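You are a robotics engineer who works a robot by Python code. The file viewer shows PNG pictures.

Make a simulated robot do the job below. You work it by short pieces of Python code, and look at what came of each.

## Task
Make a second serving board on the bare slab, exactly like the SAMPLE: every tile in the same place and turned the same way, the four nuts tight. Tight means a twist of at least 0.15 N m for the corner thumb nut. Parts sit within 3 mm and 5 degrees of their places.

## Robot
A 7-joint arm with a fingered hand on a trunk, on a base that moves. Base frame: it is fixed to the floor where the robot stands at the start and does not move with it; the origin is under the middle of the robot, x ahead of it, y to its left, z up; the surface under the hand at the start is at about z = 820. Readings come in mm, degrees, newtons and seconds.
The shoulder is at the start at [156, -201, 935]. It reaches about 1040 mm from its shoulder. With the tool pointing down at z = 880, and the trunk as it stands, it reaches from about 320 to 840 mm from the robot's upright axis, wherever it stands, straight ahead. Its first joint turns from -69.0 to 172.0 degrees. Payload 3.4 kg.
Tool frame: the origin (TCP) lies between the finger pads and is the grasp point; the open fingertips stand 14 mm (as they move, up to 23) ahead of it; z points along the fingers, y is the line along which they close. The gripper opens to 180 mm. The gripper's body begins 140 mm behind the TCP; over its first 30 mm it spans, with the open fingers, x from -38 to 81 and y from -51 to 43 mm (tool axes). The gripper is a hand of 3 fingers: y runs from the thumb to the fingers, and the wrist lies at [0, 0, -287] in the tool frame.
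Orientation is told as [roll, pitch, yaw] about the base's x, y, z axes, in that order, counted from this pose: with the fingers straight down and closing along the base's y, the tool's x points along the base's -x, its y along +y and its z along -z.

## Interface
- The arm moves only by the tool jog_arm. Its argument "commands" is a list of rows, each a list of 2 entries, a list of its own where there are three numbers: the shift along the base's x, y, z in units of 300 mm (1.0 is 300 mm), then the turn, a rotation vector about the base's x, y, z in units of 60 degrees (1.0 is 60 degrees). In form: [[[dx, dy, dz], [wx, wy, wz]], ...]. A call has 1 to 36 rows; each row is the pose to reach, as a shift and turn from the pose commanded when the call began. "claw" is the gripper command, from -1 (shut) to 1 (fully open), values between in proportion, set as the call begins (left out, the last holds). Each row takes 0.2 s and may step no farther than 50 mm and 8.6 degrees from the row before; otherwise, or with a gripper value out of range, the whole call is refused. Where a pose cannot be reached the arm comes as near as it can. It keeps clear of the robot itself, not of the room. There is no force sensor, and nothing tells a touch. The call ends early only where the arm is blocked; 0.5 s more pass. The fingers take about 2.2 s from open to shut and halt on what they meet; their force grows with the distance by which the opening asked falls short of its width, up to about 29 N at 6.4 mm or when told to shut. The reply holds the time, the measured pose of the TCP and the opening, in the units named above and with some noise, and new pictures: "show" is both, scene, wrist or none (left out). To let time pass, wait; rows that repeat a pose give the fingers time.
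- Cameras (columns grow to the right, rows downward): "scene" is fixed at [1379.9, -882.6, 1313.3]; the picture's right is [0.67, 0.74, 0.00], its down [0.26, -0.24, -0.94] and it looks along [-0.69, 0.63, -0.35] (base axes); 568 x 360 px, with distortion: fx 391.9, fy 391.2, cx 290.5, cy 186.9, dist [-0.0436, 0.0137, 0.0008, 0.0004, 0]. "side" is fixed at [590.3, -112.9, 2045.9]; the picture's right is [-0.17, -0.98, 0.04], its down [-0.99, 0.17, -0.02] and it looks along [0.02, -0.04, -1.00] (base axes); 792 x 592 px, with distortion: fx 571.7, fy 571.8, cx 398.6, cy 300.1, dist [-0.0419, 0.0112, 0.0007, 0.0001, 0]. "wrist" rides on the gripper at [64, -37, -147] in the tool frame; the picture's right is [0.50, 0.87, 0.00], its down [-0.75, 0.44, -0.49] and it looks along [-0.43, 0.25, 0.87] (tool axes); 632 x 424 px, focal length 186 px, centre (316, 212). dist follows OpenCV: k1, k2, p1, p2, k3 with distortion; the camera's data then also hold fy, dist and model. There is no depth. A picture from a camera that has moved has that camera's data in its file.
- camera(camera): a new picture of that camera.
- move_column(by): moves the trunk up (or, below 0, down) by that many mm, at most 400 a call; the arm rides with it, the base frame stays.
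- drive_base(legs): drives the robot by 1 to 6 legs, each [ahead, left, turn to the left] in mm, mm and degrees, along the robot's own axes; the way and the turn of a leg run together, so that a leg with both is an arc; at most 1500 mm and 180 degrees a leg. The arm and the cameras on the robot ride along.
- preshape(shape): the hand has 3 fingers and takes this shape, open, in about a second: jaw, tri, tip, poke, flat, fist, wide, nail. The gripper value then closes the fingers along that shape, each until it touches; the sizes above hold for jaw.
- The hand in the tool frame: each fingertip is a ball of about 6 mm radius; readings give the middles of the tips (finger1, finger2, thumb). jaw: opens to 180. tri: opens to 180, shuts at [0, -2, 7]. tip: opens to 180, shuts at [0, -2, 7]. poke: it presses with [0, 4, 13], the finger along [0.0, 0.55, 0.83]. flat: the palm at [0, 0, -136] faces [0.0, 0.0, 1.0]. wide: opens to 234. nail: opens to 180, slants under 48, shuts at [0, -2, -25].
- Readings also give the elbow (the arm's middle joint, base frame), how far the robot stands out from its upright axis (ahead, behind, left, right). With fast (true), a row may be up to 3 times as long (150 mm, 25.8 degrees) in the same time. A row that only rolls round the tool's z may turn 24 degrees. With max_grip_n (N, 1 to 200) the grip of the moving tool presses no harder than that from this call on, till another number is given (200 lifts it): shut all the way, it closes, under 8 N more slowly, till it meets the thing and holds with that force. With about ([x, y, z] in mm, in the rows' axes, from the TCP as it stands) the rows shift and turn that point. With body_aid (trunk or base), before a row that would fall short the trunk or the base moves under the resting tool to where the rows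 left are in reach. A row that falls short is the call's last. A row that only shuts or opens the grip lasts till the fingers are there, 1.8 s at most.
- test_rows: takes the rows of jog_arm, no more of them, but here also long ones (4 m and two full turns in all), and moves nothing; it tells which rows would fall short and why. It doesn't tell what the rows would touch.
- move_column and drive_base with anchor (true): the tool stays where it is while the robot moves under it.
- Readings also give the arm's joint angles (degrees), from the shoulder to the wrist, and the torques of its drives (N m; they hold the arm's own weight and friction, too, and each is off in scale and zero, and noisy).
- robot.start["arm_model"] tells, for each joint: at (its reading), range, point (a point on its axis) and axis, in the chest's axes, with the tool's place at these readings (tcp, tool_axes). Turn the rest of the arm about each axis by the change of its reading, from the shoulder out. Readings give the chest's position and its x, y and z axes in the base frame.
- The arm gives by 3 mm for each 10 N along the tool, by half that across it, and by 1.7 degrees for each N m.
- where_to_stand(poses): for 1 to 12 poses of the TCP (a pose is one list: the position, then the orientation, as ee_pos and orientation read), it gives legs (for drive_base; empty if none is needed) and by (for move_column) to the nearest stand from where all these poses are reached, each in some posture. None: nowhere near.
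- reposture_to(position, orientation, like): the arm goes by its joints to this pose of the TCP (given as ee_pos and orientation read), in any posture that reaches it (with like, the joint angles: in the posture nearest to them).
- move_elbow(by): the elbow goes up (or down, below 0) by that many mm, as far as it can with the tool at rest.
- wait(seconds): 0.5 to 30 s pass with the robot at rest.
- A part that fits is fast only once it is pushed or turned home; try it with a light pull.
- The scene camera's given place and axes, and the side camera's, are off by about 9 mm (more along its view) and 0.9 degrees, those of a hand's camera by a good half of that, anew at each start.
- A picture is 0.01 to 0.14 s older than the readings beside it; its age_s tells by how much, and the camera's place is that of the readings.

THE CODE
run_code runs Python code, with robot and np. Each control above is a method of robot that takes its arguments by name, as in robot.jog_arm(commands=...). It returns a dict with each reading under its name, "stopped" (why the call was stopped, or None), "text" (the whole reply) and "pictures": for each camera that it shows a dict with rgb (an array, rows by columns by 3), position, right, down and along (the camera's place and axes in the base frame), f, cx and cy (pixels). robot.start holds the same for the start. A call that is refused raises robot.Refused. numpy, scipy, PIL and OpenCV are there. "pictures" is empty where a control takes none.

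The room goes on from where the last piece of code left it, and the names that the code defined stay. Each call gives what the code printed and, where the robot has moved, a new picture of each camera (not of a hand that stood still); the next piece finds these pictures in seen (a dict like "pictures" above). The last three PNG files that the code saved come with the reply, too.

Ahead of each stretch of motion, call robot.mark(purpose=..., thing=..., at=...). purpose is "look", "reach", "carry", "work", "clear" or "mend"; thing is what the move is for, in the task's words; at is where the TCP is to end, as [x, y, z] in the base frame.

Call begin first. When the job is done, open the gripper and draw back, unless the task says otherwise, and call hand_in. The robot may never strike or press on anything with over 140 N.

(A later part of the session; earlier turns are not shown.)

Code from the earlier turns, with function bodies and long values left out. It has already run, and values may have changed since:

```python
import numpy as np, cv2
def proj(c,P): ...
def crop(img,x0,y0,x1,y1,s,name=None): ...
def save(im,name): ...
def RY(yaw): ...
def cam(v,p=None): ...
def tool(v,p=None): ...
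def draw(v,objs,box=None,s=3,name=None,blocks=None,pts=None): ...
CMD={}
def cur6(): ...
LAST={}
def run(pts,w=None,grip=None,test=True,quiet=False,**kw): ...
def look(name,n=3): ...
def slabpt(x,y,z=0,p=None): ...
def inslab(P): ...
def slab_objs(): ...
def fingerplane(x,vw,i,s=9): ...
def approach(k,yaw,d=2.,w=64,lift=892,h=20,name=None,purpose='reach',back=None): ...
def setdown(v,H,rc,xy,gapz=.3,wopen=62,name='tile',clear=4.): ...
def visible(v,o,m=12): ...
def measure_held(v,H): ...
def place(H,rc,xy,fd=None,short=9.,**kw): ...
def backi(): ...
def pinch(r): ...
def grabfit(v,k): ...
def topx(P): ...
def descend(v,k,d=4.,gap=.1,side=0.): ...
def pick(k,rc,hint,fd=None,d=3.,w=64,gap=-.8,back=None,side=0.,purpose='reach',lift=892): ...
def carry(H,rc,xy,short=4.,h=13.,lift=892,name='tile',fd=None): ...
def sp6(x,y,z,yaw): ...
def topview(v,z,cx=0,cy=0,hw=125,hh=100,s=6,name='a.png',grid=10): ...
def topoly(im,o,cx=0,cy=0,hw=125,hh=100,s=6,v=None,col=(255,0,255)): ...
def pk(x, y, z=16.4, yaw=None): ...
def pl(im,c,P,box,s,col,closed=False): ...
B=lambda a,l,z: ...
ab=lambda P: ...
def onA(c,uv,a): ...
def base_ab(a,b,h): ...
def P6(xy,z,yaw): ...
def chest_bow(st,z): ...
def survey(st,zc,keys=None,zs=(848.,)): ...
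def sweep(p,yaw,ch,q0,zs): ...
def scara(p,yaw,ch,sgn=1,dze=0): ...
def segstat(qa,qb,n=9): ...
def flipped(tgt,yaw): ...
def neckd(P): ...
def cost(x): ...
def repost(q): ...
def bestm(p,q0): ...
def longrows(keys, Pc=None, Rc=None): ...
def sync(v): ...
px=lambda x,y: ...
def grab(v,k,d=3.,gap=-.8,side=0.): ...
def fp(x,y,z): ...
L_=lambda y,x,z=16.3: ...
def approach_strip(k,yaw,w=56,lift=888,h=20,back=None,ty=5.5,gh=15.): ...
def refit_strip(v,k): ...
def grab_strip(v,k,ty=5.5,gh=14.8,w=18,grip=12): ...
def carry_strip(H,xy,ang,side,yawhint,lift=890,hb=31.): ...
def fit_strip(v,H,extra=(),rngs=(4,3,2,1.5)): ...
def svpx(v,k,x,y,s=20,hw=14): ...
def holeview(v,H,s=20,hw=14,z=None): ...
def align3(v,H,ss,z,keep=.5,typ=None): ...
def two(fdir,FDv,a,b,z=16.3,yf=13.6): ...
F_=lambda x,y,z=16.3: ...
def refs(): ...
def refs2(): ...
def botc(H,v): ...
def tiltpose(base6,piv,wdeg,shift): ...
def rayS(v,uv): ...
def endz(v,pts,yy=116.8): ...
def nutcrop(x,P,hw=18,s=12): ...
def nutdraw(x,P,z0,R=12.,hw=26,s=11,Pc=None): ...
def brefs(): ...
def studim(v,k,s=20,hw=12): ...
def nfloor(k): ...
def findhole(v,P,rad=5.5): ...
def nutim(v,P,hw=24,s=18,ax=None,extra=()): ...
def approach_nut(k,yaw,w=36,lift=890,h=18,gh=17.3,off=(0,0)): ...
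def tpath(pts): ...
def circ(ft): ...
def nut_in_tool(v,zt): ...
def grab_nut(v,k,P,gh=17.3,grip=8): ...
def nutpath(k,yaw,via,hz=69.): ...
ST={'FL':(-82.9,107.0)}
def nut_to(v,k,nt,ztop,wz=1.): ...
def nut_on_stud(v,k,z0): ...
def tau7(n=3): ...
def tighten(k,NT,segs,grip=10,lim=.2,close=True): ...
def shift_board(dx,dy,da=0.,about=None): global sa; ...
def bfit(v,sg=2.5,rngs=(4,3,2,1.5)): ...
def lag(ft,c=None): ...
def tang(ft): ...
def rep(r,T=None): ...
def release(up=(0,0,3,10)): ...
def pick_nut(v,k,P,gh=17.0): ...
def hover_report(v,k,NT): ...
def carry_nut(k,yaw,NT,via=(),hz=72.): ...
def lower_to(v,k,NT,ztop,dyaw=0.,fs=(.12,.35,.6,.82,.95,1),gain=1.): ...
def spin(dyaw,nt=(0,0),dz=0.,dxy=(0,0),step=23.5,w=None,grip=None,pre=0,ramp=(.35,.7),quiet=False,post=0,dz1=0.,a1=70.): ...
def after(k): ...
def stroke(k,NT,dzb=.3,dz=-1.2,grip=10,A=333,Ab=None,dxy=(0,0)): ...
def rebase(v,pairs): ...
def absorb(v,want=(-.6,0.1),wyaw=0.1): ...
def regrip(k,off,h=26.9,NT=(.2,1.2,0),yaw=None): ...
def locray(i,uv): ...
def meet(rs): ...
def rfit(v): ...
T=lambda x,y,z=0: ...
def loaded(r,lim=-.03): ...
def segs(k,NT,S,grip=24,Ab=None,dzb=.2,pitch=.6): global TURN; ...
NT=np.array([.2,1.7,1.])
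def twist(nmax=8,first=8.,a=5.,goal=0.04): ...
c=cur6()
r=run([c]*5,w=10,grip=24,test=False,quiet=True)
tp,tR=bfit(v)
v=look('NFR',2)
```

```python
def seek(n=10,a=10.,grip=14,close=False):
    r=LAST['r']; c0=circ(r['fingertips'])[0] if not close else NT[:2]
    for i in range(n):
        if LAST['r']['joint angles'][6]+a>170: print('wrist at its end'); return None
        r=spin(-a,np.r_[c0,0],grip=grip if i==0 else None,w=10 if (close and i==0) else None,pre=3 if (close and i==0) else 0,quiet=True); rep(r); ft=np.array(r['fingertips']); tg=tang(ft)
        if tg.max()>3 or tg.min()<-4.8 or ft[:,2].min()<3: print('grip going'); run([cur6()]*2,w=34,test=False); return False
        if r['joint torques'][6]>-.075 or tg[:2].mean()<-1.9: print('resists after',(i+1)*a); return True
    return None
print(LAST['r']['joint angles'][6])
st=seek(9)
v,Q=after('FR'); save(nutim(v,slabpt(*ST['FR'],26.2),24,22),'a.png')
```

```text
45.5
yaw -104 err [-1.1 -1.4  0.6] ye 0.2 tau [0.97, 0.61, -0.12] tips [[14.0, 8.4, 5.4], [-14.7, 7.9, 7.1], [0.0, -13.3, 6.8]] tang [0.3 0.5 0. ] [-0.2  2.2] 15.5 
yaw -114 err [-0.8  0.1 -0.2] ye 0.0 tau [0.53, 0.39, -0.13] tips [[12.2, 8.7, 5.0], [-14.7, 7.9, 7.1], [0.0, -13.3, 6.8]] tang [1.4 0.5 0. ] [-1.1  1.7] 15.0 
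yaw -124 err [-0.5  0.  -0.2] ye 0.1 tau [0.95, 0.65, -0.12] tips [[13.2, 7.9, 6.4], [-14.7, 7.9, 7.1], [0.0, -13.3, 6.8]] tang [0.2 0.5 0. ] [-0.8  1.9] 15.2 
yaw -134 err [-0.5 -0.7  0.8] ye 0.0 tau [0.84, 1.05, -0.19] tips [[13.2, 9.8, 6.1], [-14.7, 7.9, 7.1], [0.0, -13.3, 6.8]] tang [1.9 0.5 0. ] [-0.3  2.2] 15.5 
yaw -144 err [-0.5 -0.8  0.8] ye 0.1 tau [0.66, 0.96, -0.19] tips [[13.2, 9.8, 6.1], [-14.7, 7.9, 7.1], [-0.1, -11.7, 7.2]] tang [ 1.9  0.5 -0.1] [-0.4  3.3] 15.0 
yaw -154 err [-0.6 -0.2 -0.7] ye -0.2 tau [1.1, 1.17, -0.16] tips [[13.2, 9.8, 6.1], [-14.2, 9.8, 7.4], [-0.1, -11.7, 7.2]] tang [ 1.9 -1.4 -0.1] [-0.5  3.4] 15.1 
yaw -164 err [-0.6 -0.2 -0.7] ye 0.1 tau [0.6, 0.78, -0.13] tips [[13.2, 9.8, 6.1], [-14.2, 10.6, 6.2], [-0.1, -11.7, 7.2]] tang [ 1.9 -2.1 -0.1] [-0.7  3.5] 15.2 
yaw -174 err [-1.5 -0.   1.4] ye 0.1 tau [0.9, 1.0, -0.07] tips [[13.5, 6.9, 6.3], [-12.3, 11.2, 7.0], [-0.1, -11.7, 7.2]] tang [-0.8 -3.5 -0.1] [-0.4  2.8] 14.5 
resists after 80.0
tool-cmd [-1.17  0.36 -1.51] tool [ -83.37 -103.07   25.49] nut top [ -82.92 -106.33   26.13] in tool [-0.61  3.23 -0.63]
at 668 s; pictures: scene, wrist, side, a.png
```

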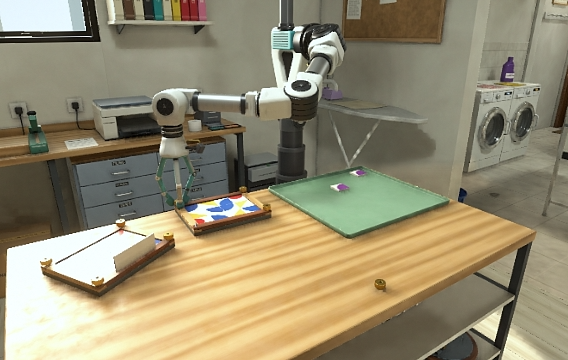

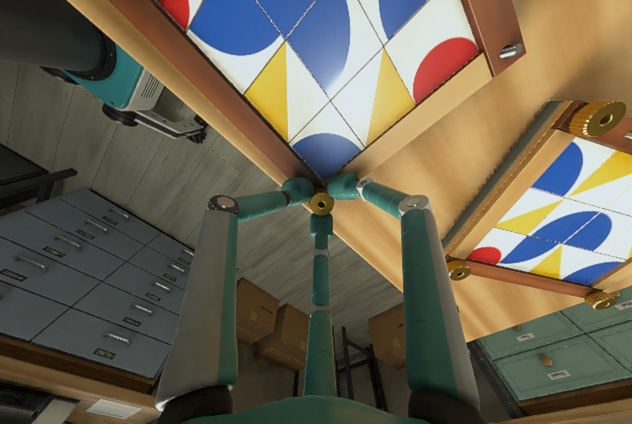

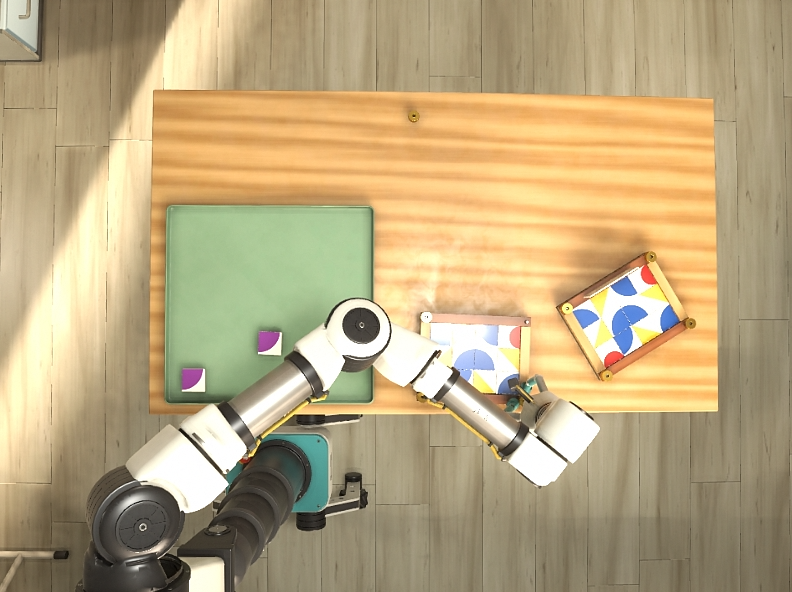

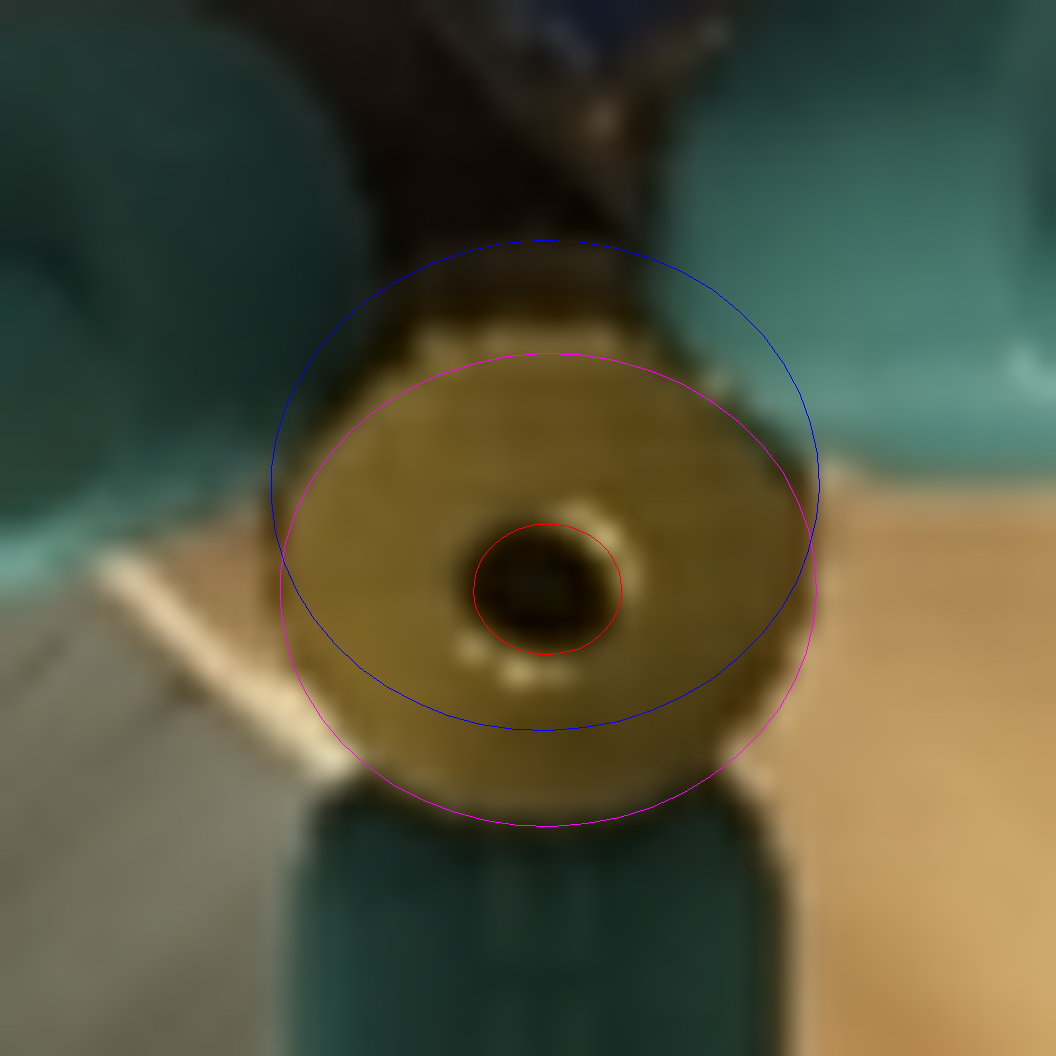

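```python
def final(k,s,h,hwant=26.5,back=0.):
    """s: nut in tool (xy), h: present tool height"""
    c=cur6(); c[:3]+=RY(CMD['yaw'])@[.9*(s[0]-.2),.9*(s[1]-1.3),h-hwant]; c0=cur6(); c[3]+=back
    run([c0,(c0+c)/2,c],w=32,test=False,quiet=True)
    v=look('N'+k,2); tp,tR=bfit(v); s=(slabpt(*ST[k],26.2)-tp)@tR; print('tool',inslab(tp).round(2),'stud in tool',s.round(2))
    assert 25.3<inslab(tp)[2]<27.7 and np.linalg.norm(s[:2]-[.2,1.2])<1.8
    r=run([c]*5,w=10,grip=24,test=False,quiet=True); rep(r)
    return twist()
ST['FR']=(-82.75,-106.45)
ok=final('FR',(-.5,3.1),25.5)
v=look('NFR',2); crop(v['rgb'],270,160,370,250,14,'a.png');
```

```text
tool [ -82.81 -103.26   25.9 ] stud in tool [-0.94  3.05 -0.3 ]
Traceback (most recent call last):
  File "code237", line 10, in <module>
    ok=final('FR',(-.5,3.1),25.5)
  File "code237", line 6, in final
    assert 25.3<inslab(tp)[2]<27.7 and np.linalg.norm(s[:2]-[.2,1.2])<1.8
           ^^^^^^^^^^^^^^^^^^^^^^^^^^^^^^^^^^^^^^^^^^^^^^^^^^^^^^^^^^^^^^
AssertionError
at 670 s; pictures: scene, wrist, side
```

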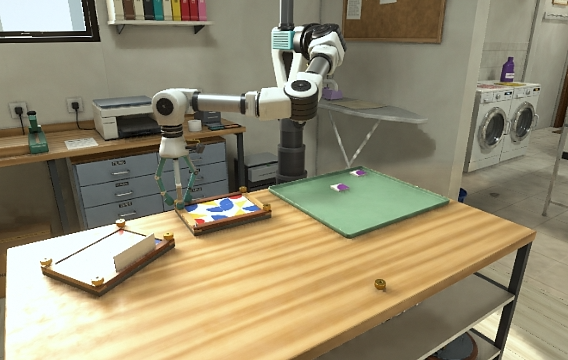

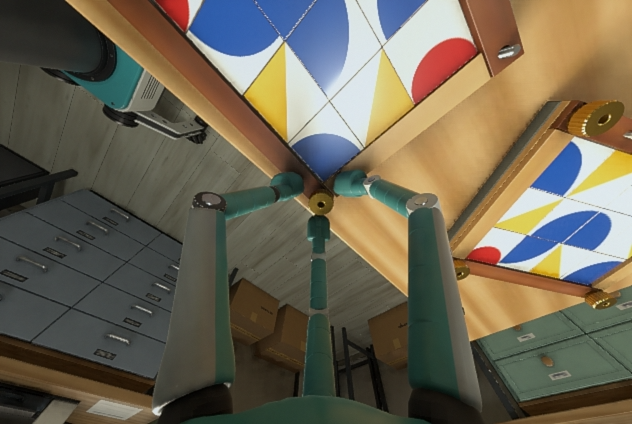

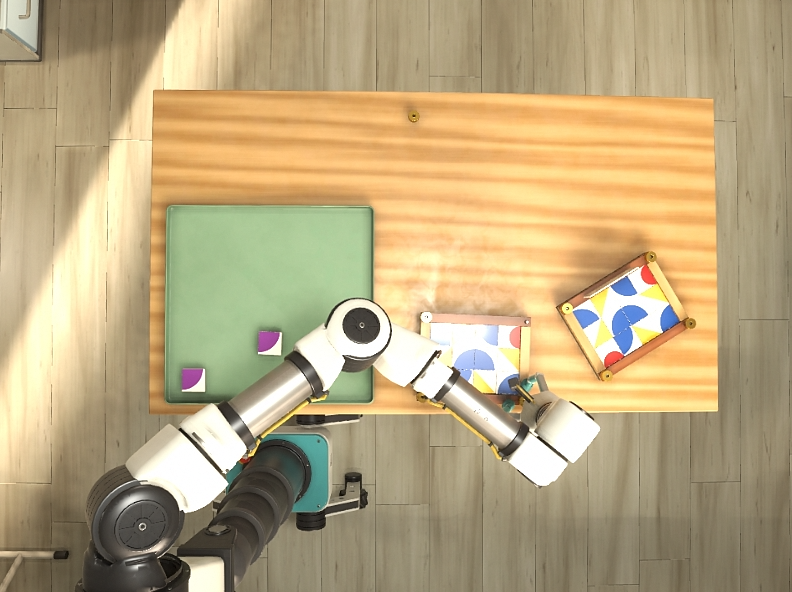

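```python
c=cur6(); c[:3]+=RY(CMD['yaw'])@[-.9,1.6,-.4]
run([c]*2,test=False)
v=look('NFR',2); tp,tR=bfit(v); s=(slabpt(*ST['FR'],26.2)-tp)@tR; print('tool',inslab(tp).round(2),'stud in tool',s.round(2))
assert 25.3<inslab(tp)[2]<27.7 and np.linalg.norm(s[:2]-[.2,1.2])<1.6
r=run([c]*5,w=10,grip=24,test=False,quiet=True); rep(r)
ok=twist()
v=look('NFR',2); crop(v['rgb'],270,160,370,250,14,'a.png');
```

```text
yaw -174 err [-0.9  1.1 -0.7] ye -0.1 tau [0.75, 0.12, -0.17] tips [[19.9, 11.3, 7.4], [-18.7, 10.8, 7.2], [-0.4, -22.0, 7.2]] tang [-0.2 -0.  -0.4] [0.7 0.1] 22.2 
tool [ -83.71 -105.56   26.61] stud in tool [0.64 1.14 0.4 ]
yaw -174 err [-0.8  0.8 -1.1] ye 0.0 tau [0.43, 0.47, -0.21] tips [[14.0, 7.7, 7.3], [-12.6, 8.4, 5.5], [-0.3, -13.8, 5.1]] tang [-0.3 -1.  -0.3] [0.5 1.2] 15.0 
yaw -182 err [-0.7  0.9 -1.1] ye 0.1 tau [0.86, 0.53, -0.1] tips [[14.3, 7.3, 6.3], [-12.3, 9.2, 6.1], [-0.3, -13.8, 5.1]] tang [-0.8 -1.8 -0.3] [0.5 1.2] 15.1 ('T', [-0.1], -0.1)
yaw -187 err [-0.8  0.5 -1. ] ye 0.3 tau [1.37, 0.28, -0.07] tips [[14.1, 5.5, 6.5], [-10.8, 9.1, 5.5], [-0.3, -13.8, 5.1]] tang [-2.3 -2.5 -0.3] [0.7 0.5] 14.3 ('T', [-0.07], -0.07)
yaw -192 err [-0.4  1.4 -0.5] ye 0.6 tau [1.61, 0.22, 0.01] tips [[14.1, 5.5, 6.5], [-12.5, 8.5, 6.2], [-0.3, -13.8, 5.1]] tang [-2.3 -1.1 -0.3] [0.1 0.9] 14.7 ('T', [0.05, 0.02, 0.03, 0.01], 0.028)
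yaw -197 err [-2.6  2.5 -0.4] ye 0.0 tau [2.55, -0.37, -0.2] tips [[-24.6, 7.2, -9.3], [-5.7, -9.3, 0.5], [0.1, -7.4, 2.4]] tang [18.5 10.9  0.1] [-7.9  7.2] 16.7 ('T', [-0.2], -0.2)
grip going
yaw -197 err [-0.5  0.4  0.3] ye 0.0 tau [0.76, -0.05, -0.23] tips [[20.3, 11.5, 7.4], [-19.5, 12.4, 7.2], [-0.2, -23.1, 7.0]] tang [-0.2 -1.  -0.2] [0.1 0.1] 23.2
at 680 s; pictures: scene, wrist, side, a.png
```

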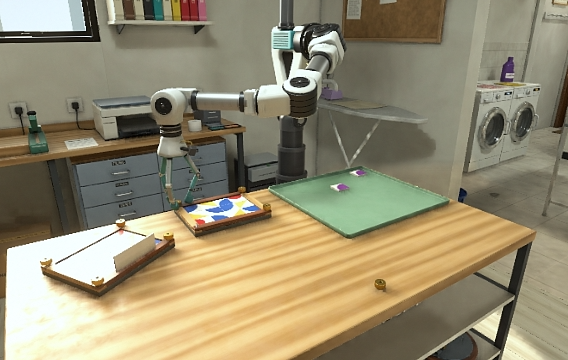

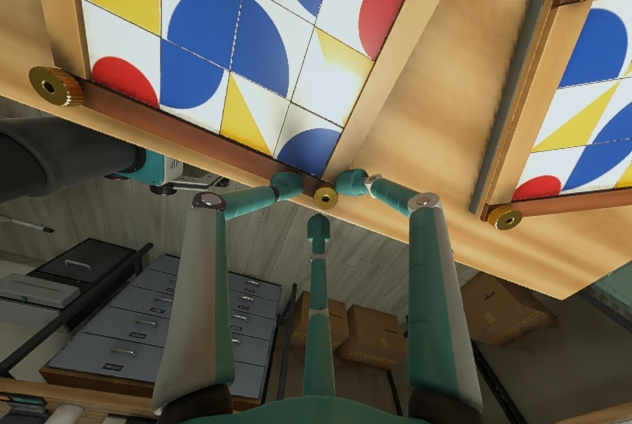

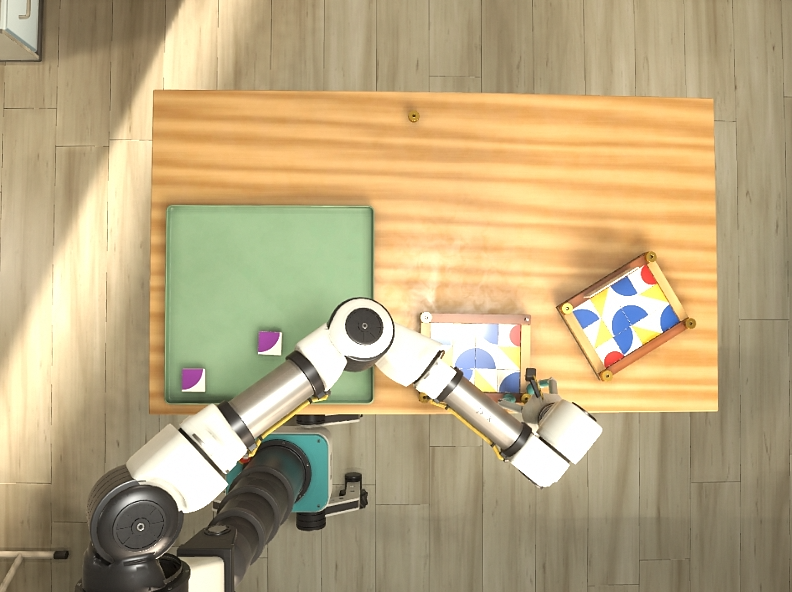

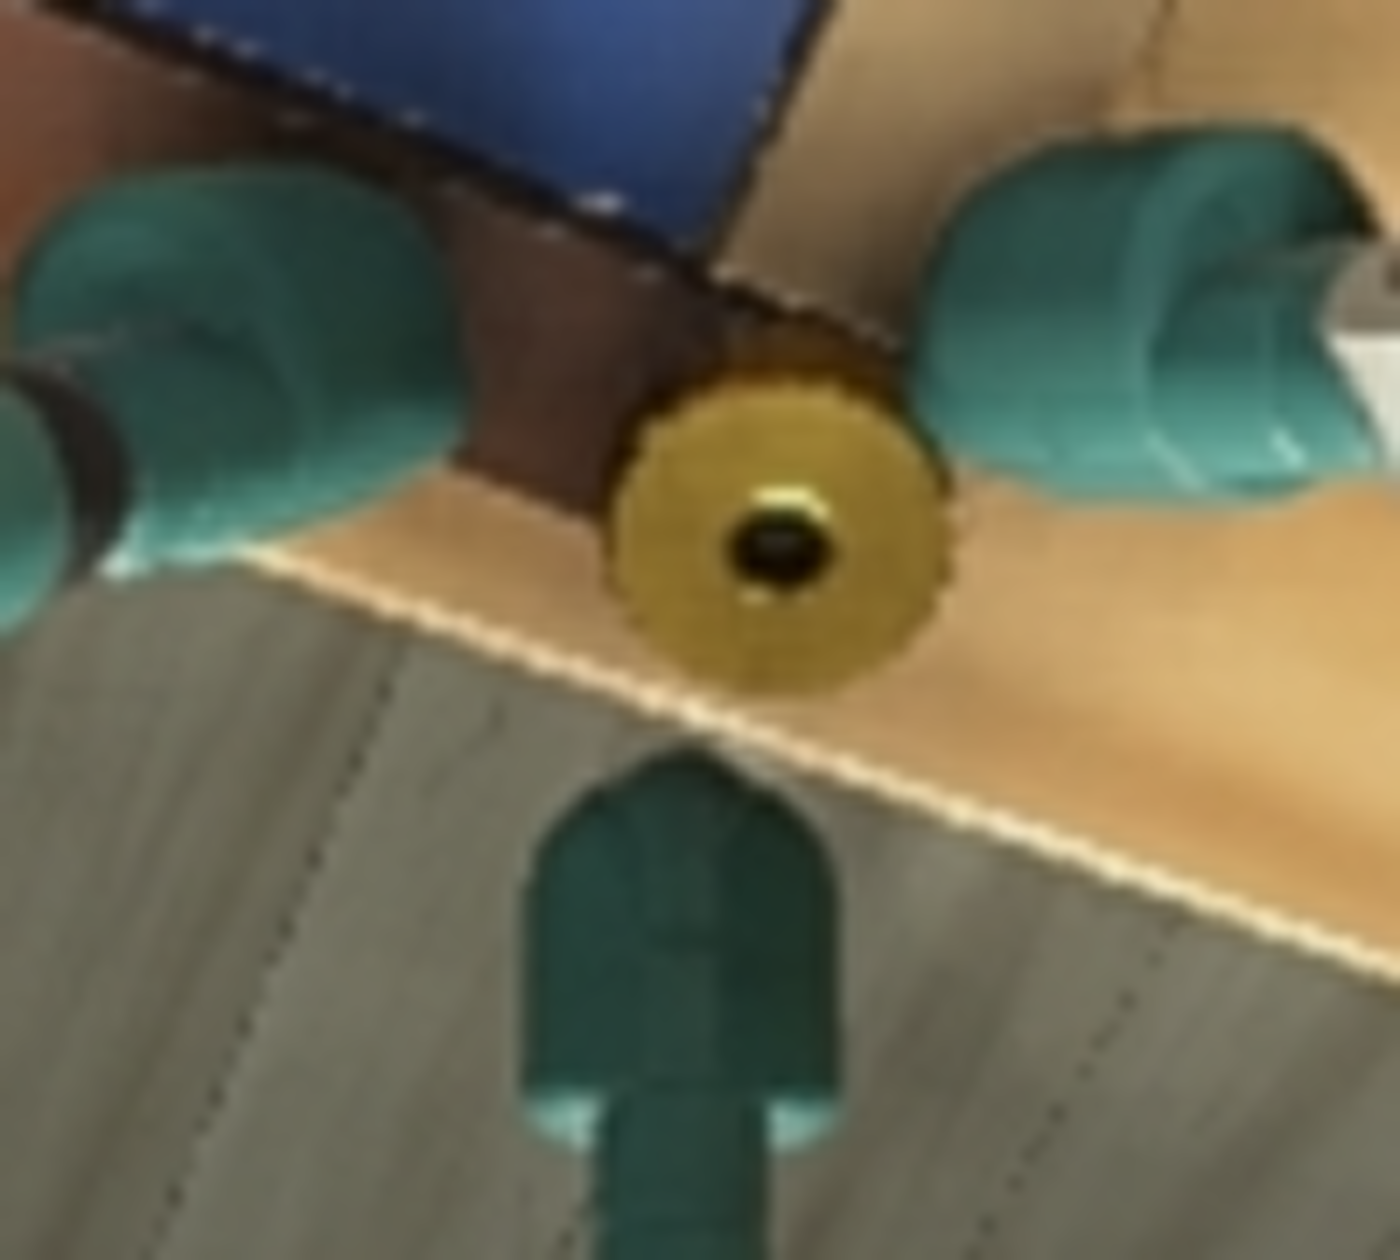

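```python
rebase(v,[((*ST['FR'],26.2),(325.2,198.4)),((*ST['FL'],26.2),(47.,86.))])
absorb(v,want=(.3,0.))
tp,tR=tool(v); s=(slabpt(*ST['FR'],26.2)-tp)@tR; print(inslab(tp).round(2),s.round(2),LAST['r']['joint angles'][6])
draw(v,brefs(),box=[0,0,470,260],s=4,name='b.png')
yaw=-168.; c=cur6(); tgt=slabpt(*ST['FR'],26.6)-RY(yaw)@[.2,1.3,0]; d=tgt-tp
robot.mark(purpose='mend',thing='nut',at=[float(x) for x in tgt])
run([np.r_[c[:3]+d*min(1,f*1.6),c[3]+(yaw-c[3])*f,0,0] for f in(.2,.45,.72,1)],test=False)
v=look('NFR',2); tp,tR=bfit(v); s=(slabpt(*ST['FR'],26.2)-tp)@tR; print('tool',inslab(tp).round(2),'stud in tool',s.round(2))
save(nutim(v,slabpt(*ST['FR'],26.2),24,22),'a.png')
```

```text
board moved [ 2.28 -4.1 ] 1.3
absorb [ 0.01 -0.84] 0.47
tool-reading [ 0.29  0.1  -1.8 ] tool-cmd [-0.22  0.48 -1.47] slab [np.float64(461.0), np.float64(-290.4), np.float64(-10.64)]
[ -88.07 -101.61   26.93] [5.82 4.22 0.73] 148.1
yaw -168 err [-2.5  0.9  0.5] ye -0.2 tau [0.77, 0.13, -0.21] tips [[20.3, 11.5, 7.4], [-19.5, 12.4, 7.2], [-0.2, -23.1, 7.0]] tang [-0.2 -1.  -0.2] [0.1 0.1] 23.2 
tool [ -84.04 -106.27   26.76] stud in tool [1.12 0.67 0.55]
at 681 s; pictures: scene, wrist, side, b.png, a.png
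```

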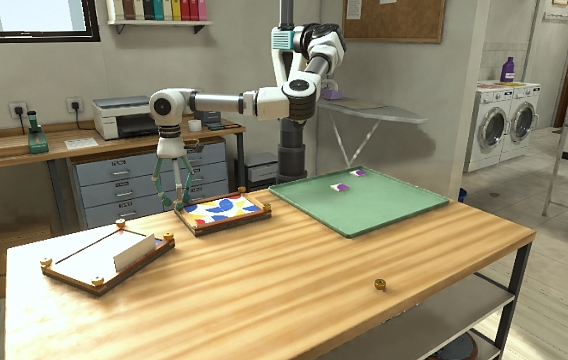

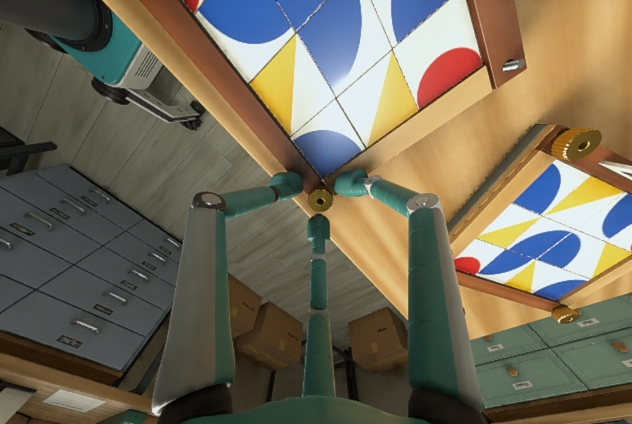

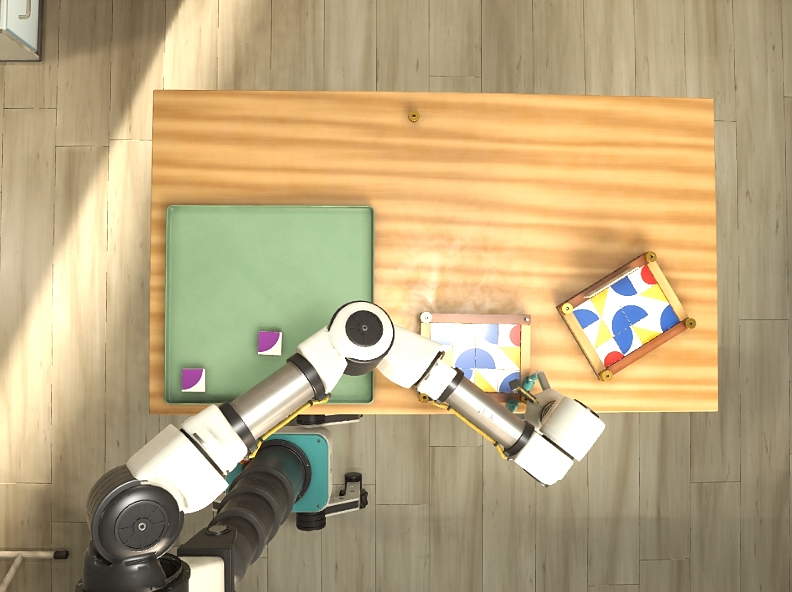

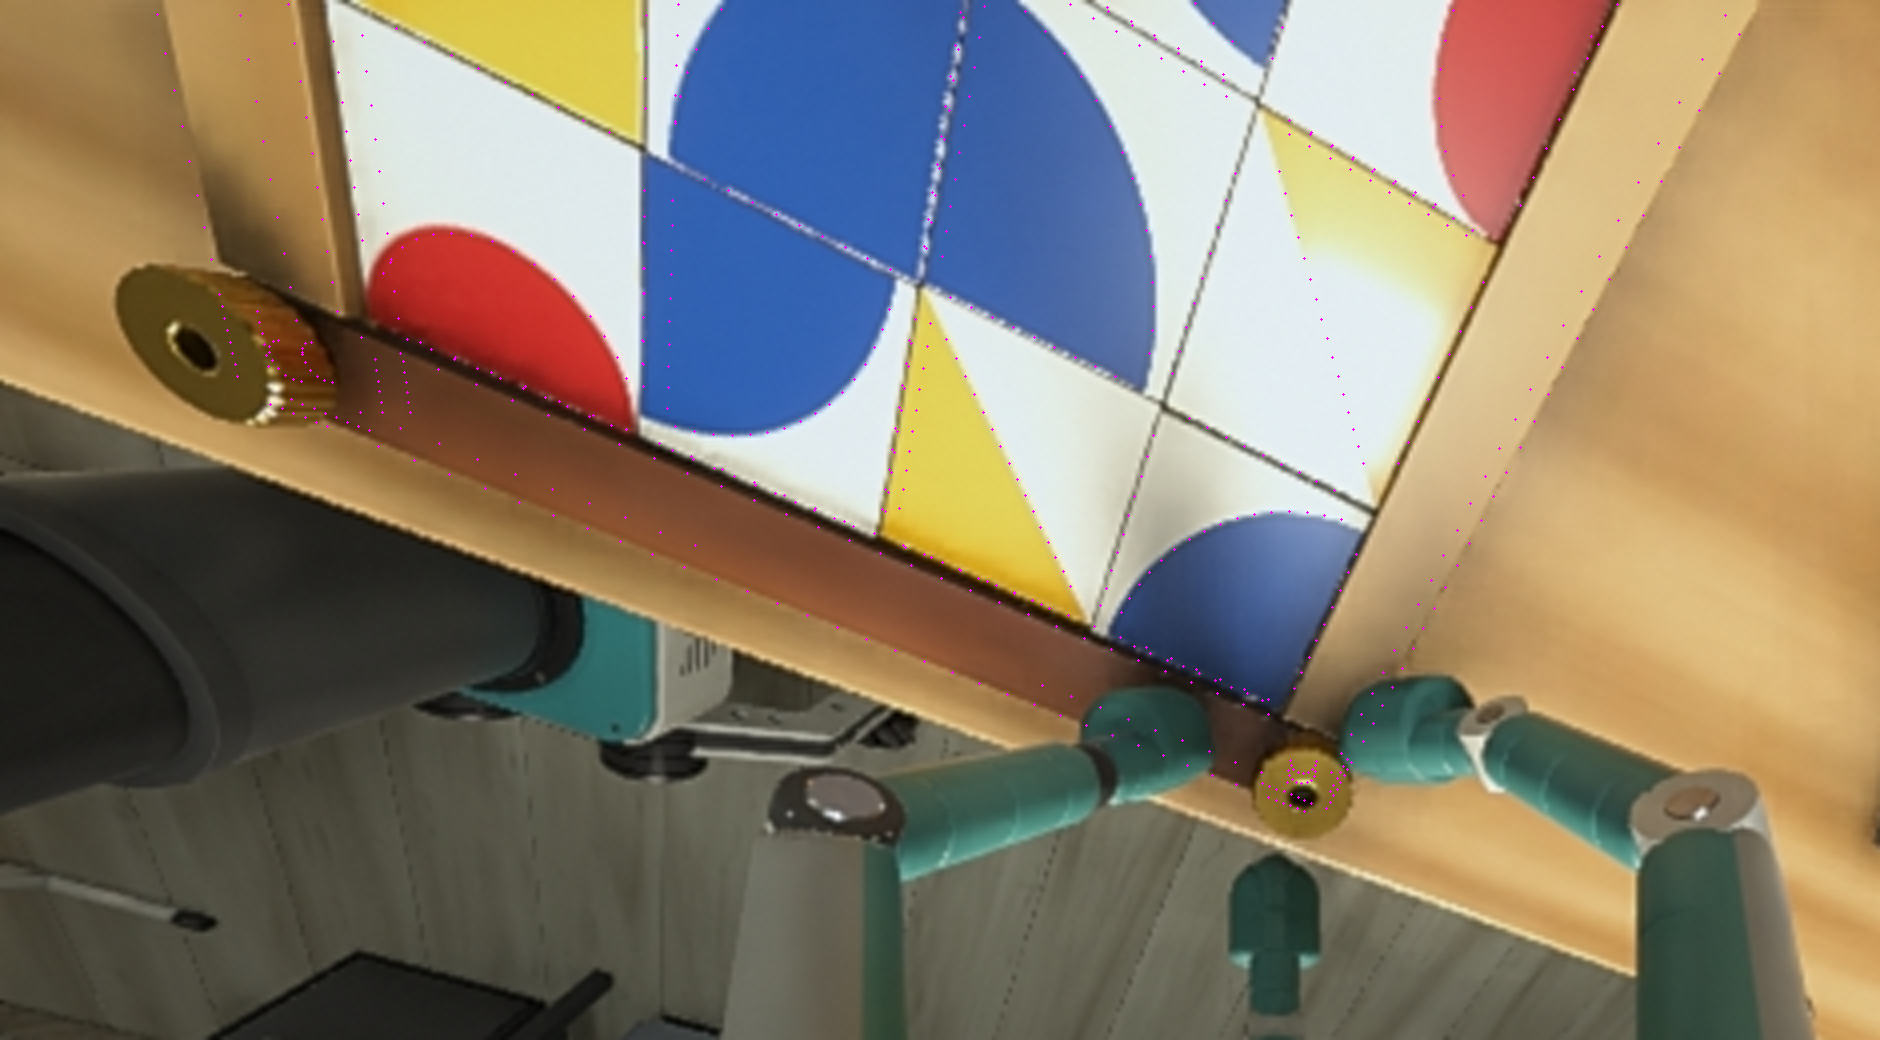

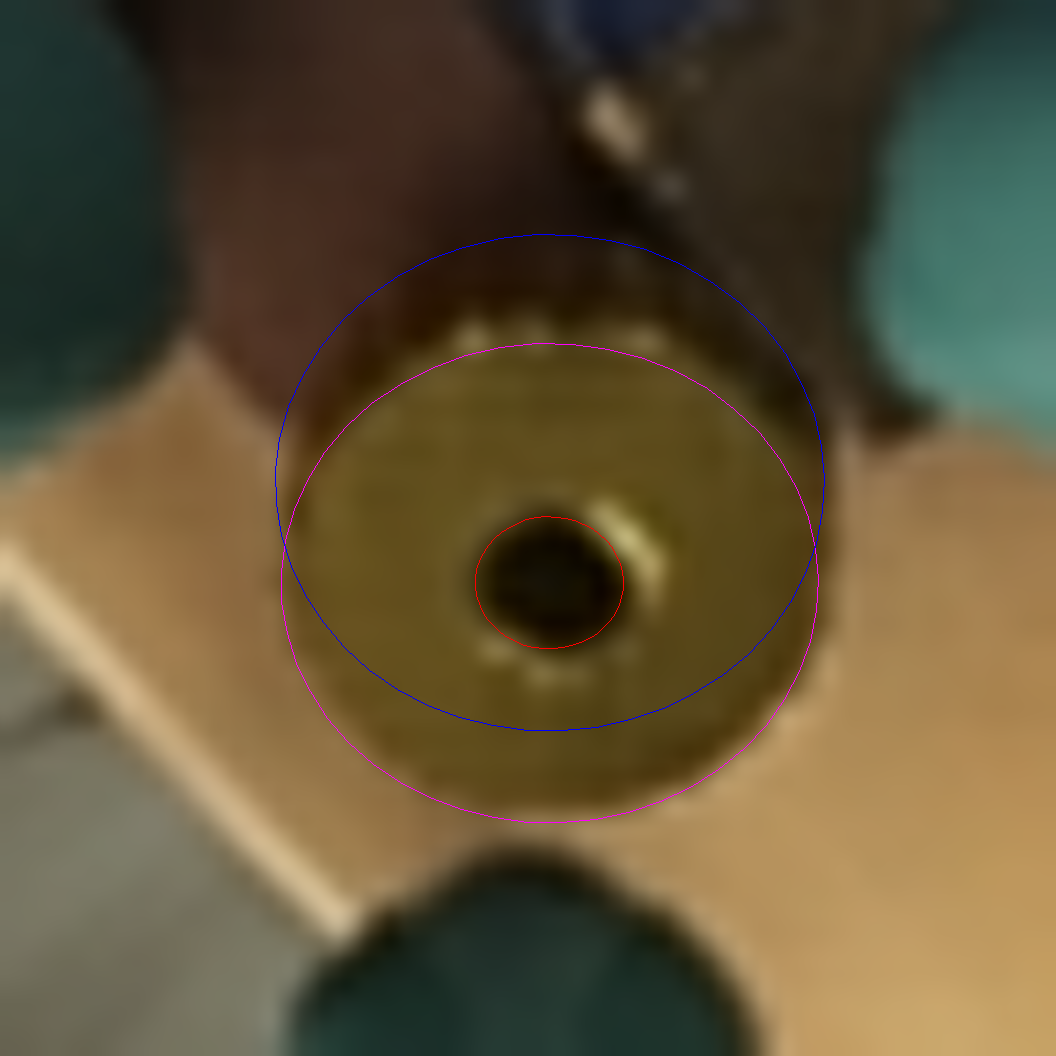

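```python
import inspect
c=cur6(); c[:3]+=RY(CMD['yaw'])@np.array([.7,-.4,0.])
robot.mark(purpose='work',thing='nut',at=[float(x) for x in c[:3]])
r=run([c]*5,w=10,grip=24,test=False,quiet=True); rep(r)
ok=twist(nmax=4,first=8.,a=4.,goal=0.0)
print(ok)
```

```text
yaw -168 err [-0.2  0.4 -0.9] ye -0.2 tau [1.12, 0.07, -0.15] tips [[14.2, 7.1, 5.9], [-13.6, 7.8, 6.7], [-0.5, -13.1, 5.6]] tang [-1.   0.  -0.5] [0.2 1.9] 15.0 
yaw -176 err [-0.7  0.5 -0.1] ye 0.2 tau [1.39, 0.86, -0.18] tips [[12.8, 8.0, 5.4], [-11.9, 9.1, 6.0], [-0.5, -13.1, 5.6]] tang [ 0.5 -1.9 -0.5] [0.1 1.2] 14.4 ('T', [-0.18], -0.18)
yaw -180 err [-0.9  0.2 -0.2] ye 0.1 tau [1.61, 0.75, -0.11] tips [[13.8, 7.6, 6.1], [-11.8, 9.9, 6.3], [-0.5, -13.1, 5.6]] tang [-0.3 -2.7 -0.5] [0.4 1.6] 14.7 ('T', [-0.11], -0.11)
yaw -184 err [ 0.2 -0.  -0.9] ye 0.4 tau [1.57, 0.6, 0.02] tips [[12.0, 6.4, 6.4], [-13.0, 9.1, 5.9], [-0.5, -13.1, 5.6]] tang [-0.5 -1.4 -0.5] [-1.2  1.1] 14.2 ('T', [-0.01, -0.02, -0.01, 0.02], -0.005)
yaw -188 err [ 1.1 -2.4  4.2] ye -0.2 tau [-0.74, -0.24, -0.2] tips [[-13.8, 3.4, -1.0], [-2.1, -13.7, 1.4], [0.1, 4.1, 1.4]] tang [ 9.8 12.9  0.1] [-6.5 -4.1] 10.5 ('T', [-0.2], -0.2)
grip going
yaw -188 err [6.8 6.1 7.8] ye -0.3 tau [1.78, -5.35, -0.38] tips [[20.4, 12.7, 7.9], [-11.7, -3.2, 0.2], [-0.2, -22.5, 7.1]] tang [ 0.8  8.6 -0.2] [ 8.7 -4.1] 20.5 
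False
at 690 s; pictures: scene, wrist, side
```

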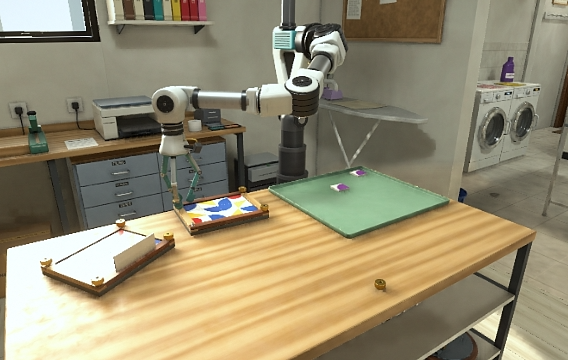

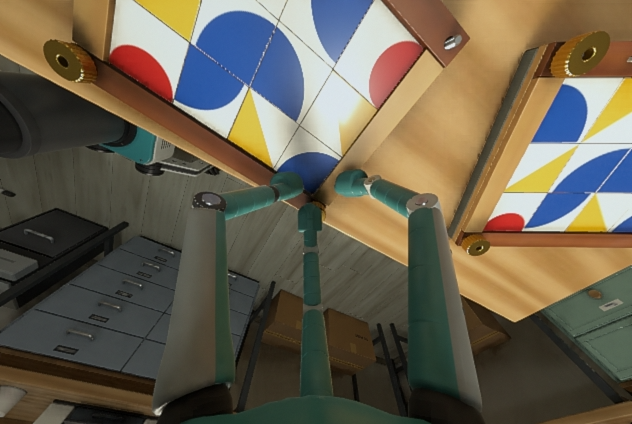

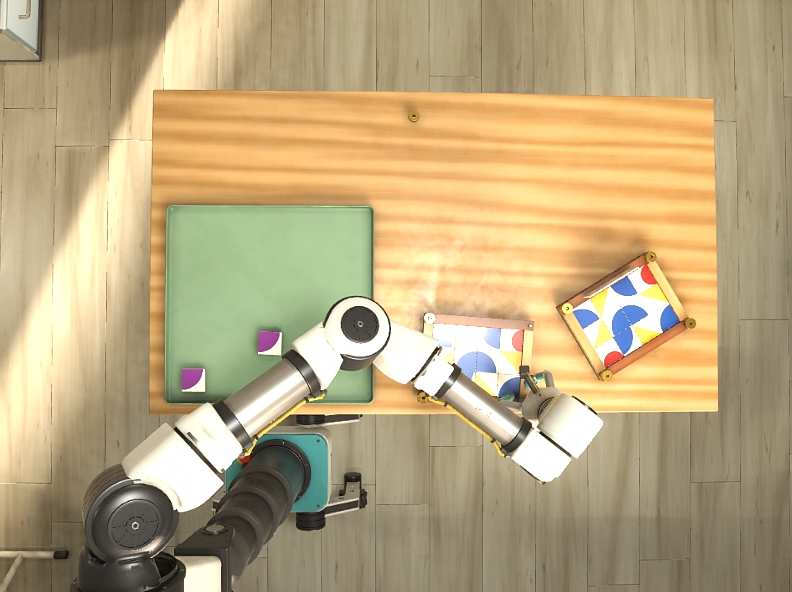

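```python
v=look('FRjam',2); r=v['r']; print(r['ee_pos'],r['orientation'],cur6(),r['fingertips'],r['joint torques'])
im=cv2.resize(v['rgb'][150:260,250:390],None,fx=9,fy=9,interpolation=cv2.INTER_CUBIC); save(im,'a.png')
sd=robot.camera(camera='side')['pictures']['side']['rgb']; save(cv2.resize(sd[290:440,400:620],None,fx=6,fy=6,interpolation=cv2.INTER_CUBIC),'b.png')
sc=robot.camera(camera='scene')['pictures']['scene']['rgb']; save(cv2.resize(sc[150:250,150:290],None,fx=9,fy=9,interpolation=cv2.INTER_CUBIC),'c.png')
```

```text
[367.8, -372.3, 869.0] [-0.4, 0.0, 171.7] [ 361.02268789 -378.3741805   861.22796888 -188.            0.
    0.        ] [[20.4, 12.7, 7.9], [-11.7, -3.2, 0.2], [-0.2, -22.5, 7.1]] [-32.67, -2.78, -8.62, 5.4, 1.78, -5.35, -0.38]
at 690 s; pictures: a.png, b.png, c.png
```

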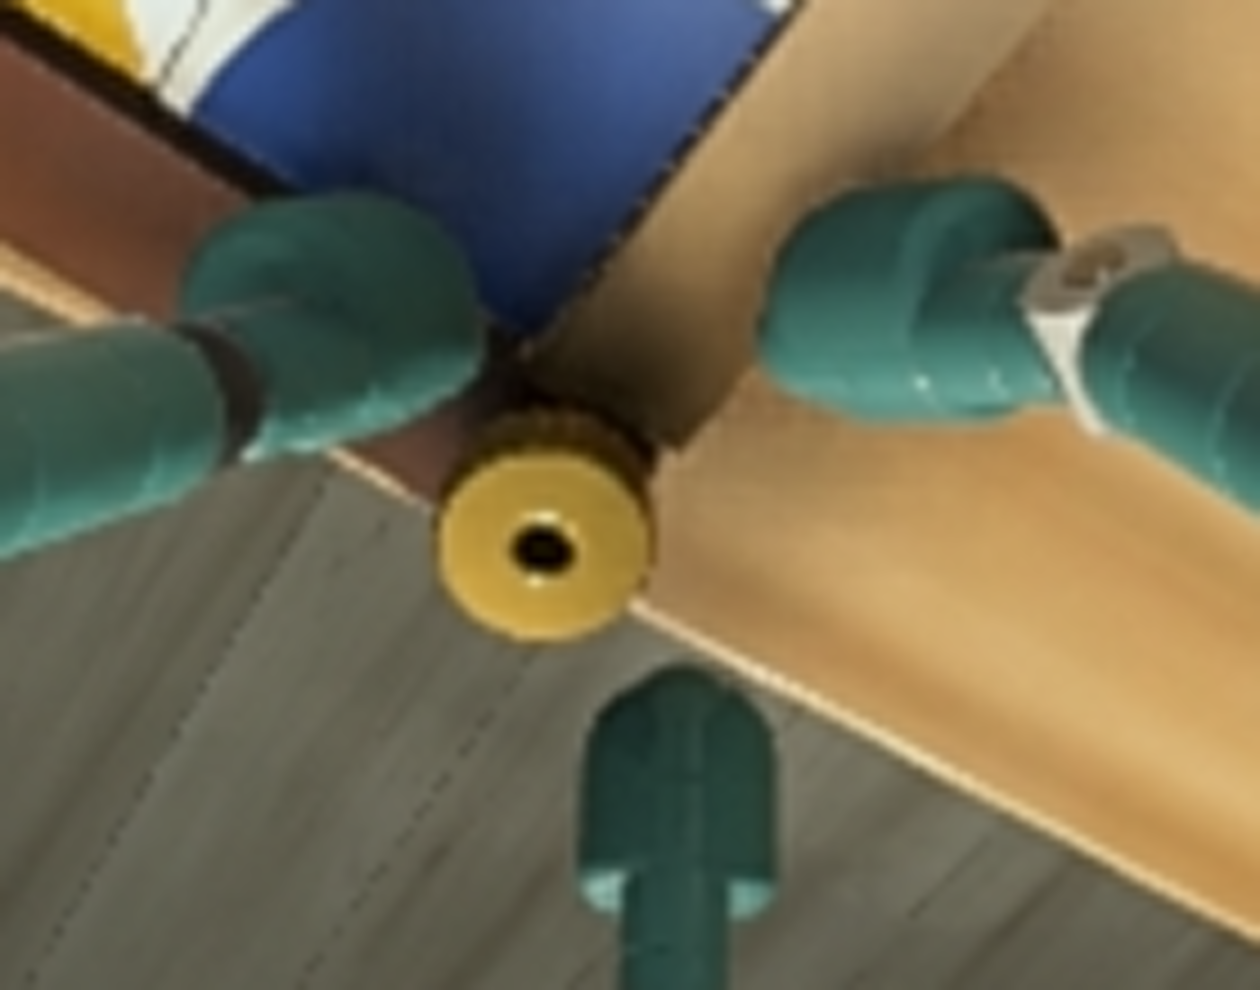

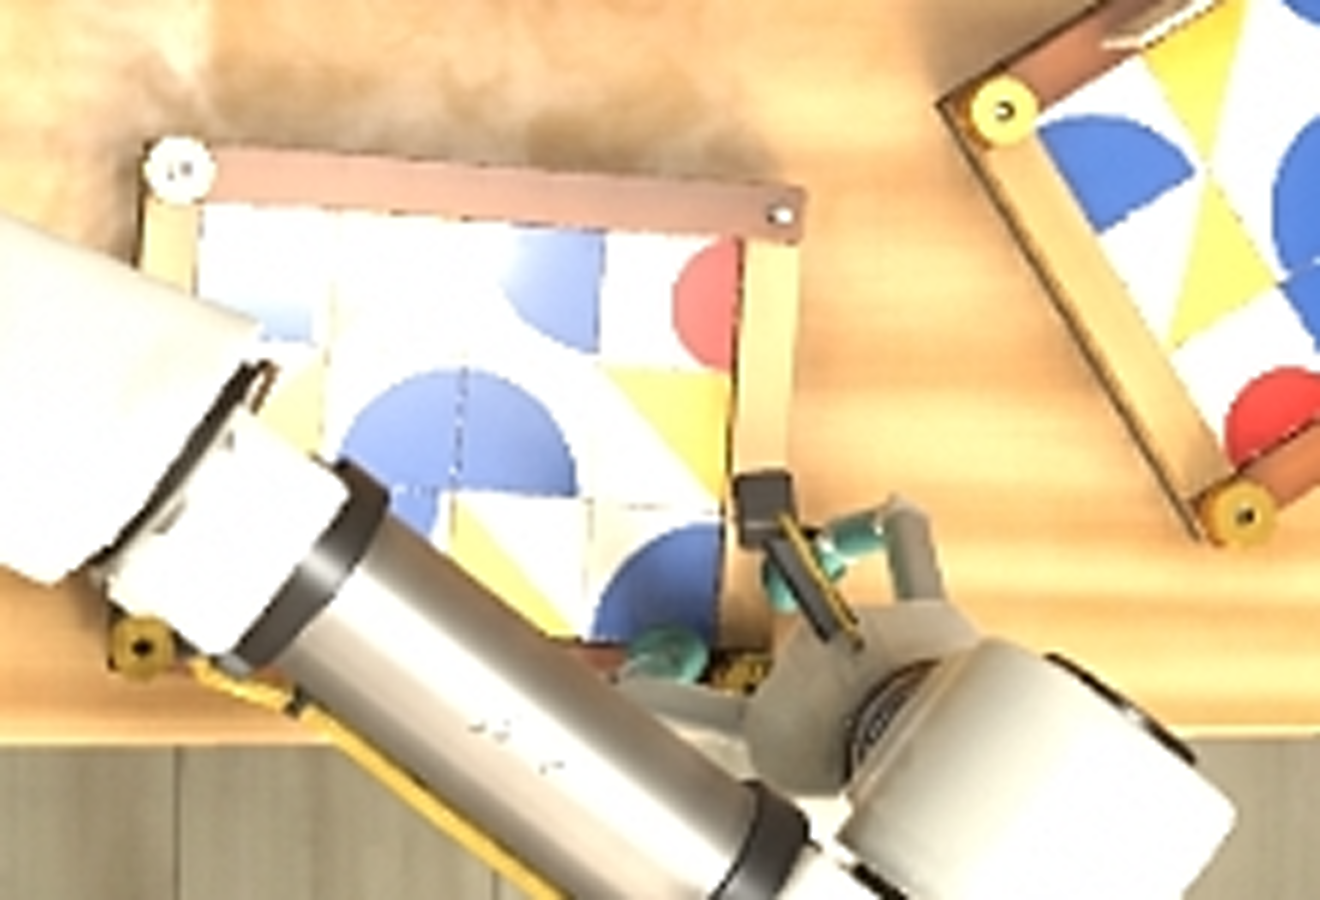

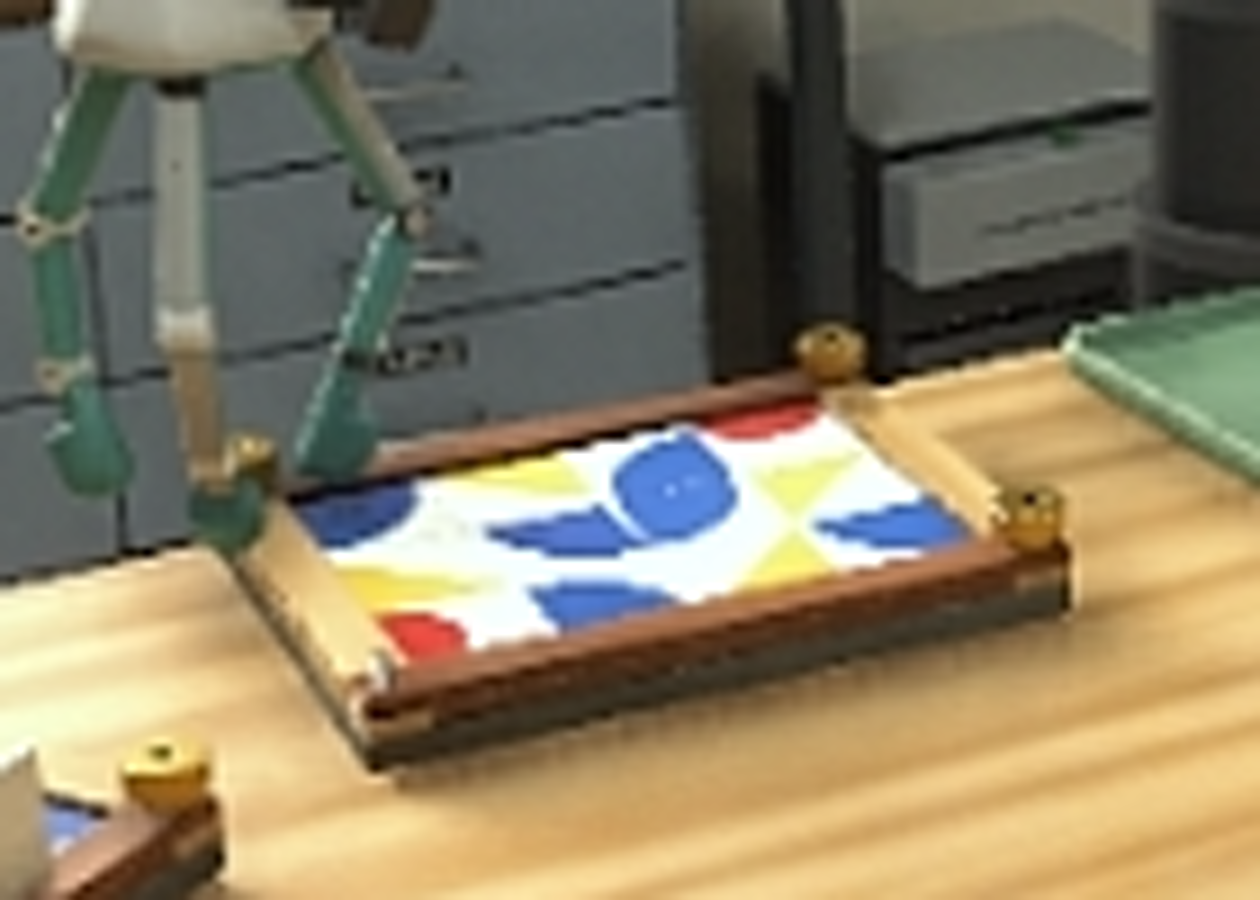

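```python
r=robot.wait(seconds=.5); LAST['r']=r; rep(r); print(r['ee_pos'],r['joint torques'],r['joint angles'])
v=look('FRfree',3); c=cam(v)
im=cv2.resize(v['rgb'],None,fx=3,fy=3,interpolation=cv2.INTER_CUBIC)
for k in ST:
    u=proj(c,slabpt(*ST[k],26.2)); print(k,u); cv2.circle(im,(int(u[0]*3+1),int(u[1]*3+1)),6,(255,0,255),2)
u=proj(c,slabpt(82.5,-106.5,22.6)); print('RR',u); cv2.circle(im,(int(u[0]*3+1),int(u[1]*3+1)),6,(255,0,255),2)
save(im,'a.png')
```

```text
yaw -188 err [-0.2 -1.6  1. ] ye -0.2 tau [0.74, 0.2, -0.22] tips [[20.4, 12.7, 7.9], [-20.6, 13.0, 7.7], [-0.2, -22.5, 7.1]] tang [ 0.8 -1.  -0.2] [-0.2  1.1] 23.6 
[360.8, -380.0, 862.2] [-32.48, 5.1, -7.41, 6.01, 0.74, 0.2, -0.22] [-59.7, 39.2, -114.0, 82.0, 113.1, 90.6, 140.6]
FL [33.86642878 40.28032464]
RL [ -45.89985594 -701.42679607]
FR [317.07104308 200.83995614]
RR [473.64812212 -22.25886565]
at 691 s; pictures: scene, wrist, side, a.png
```

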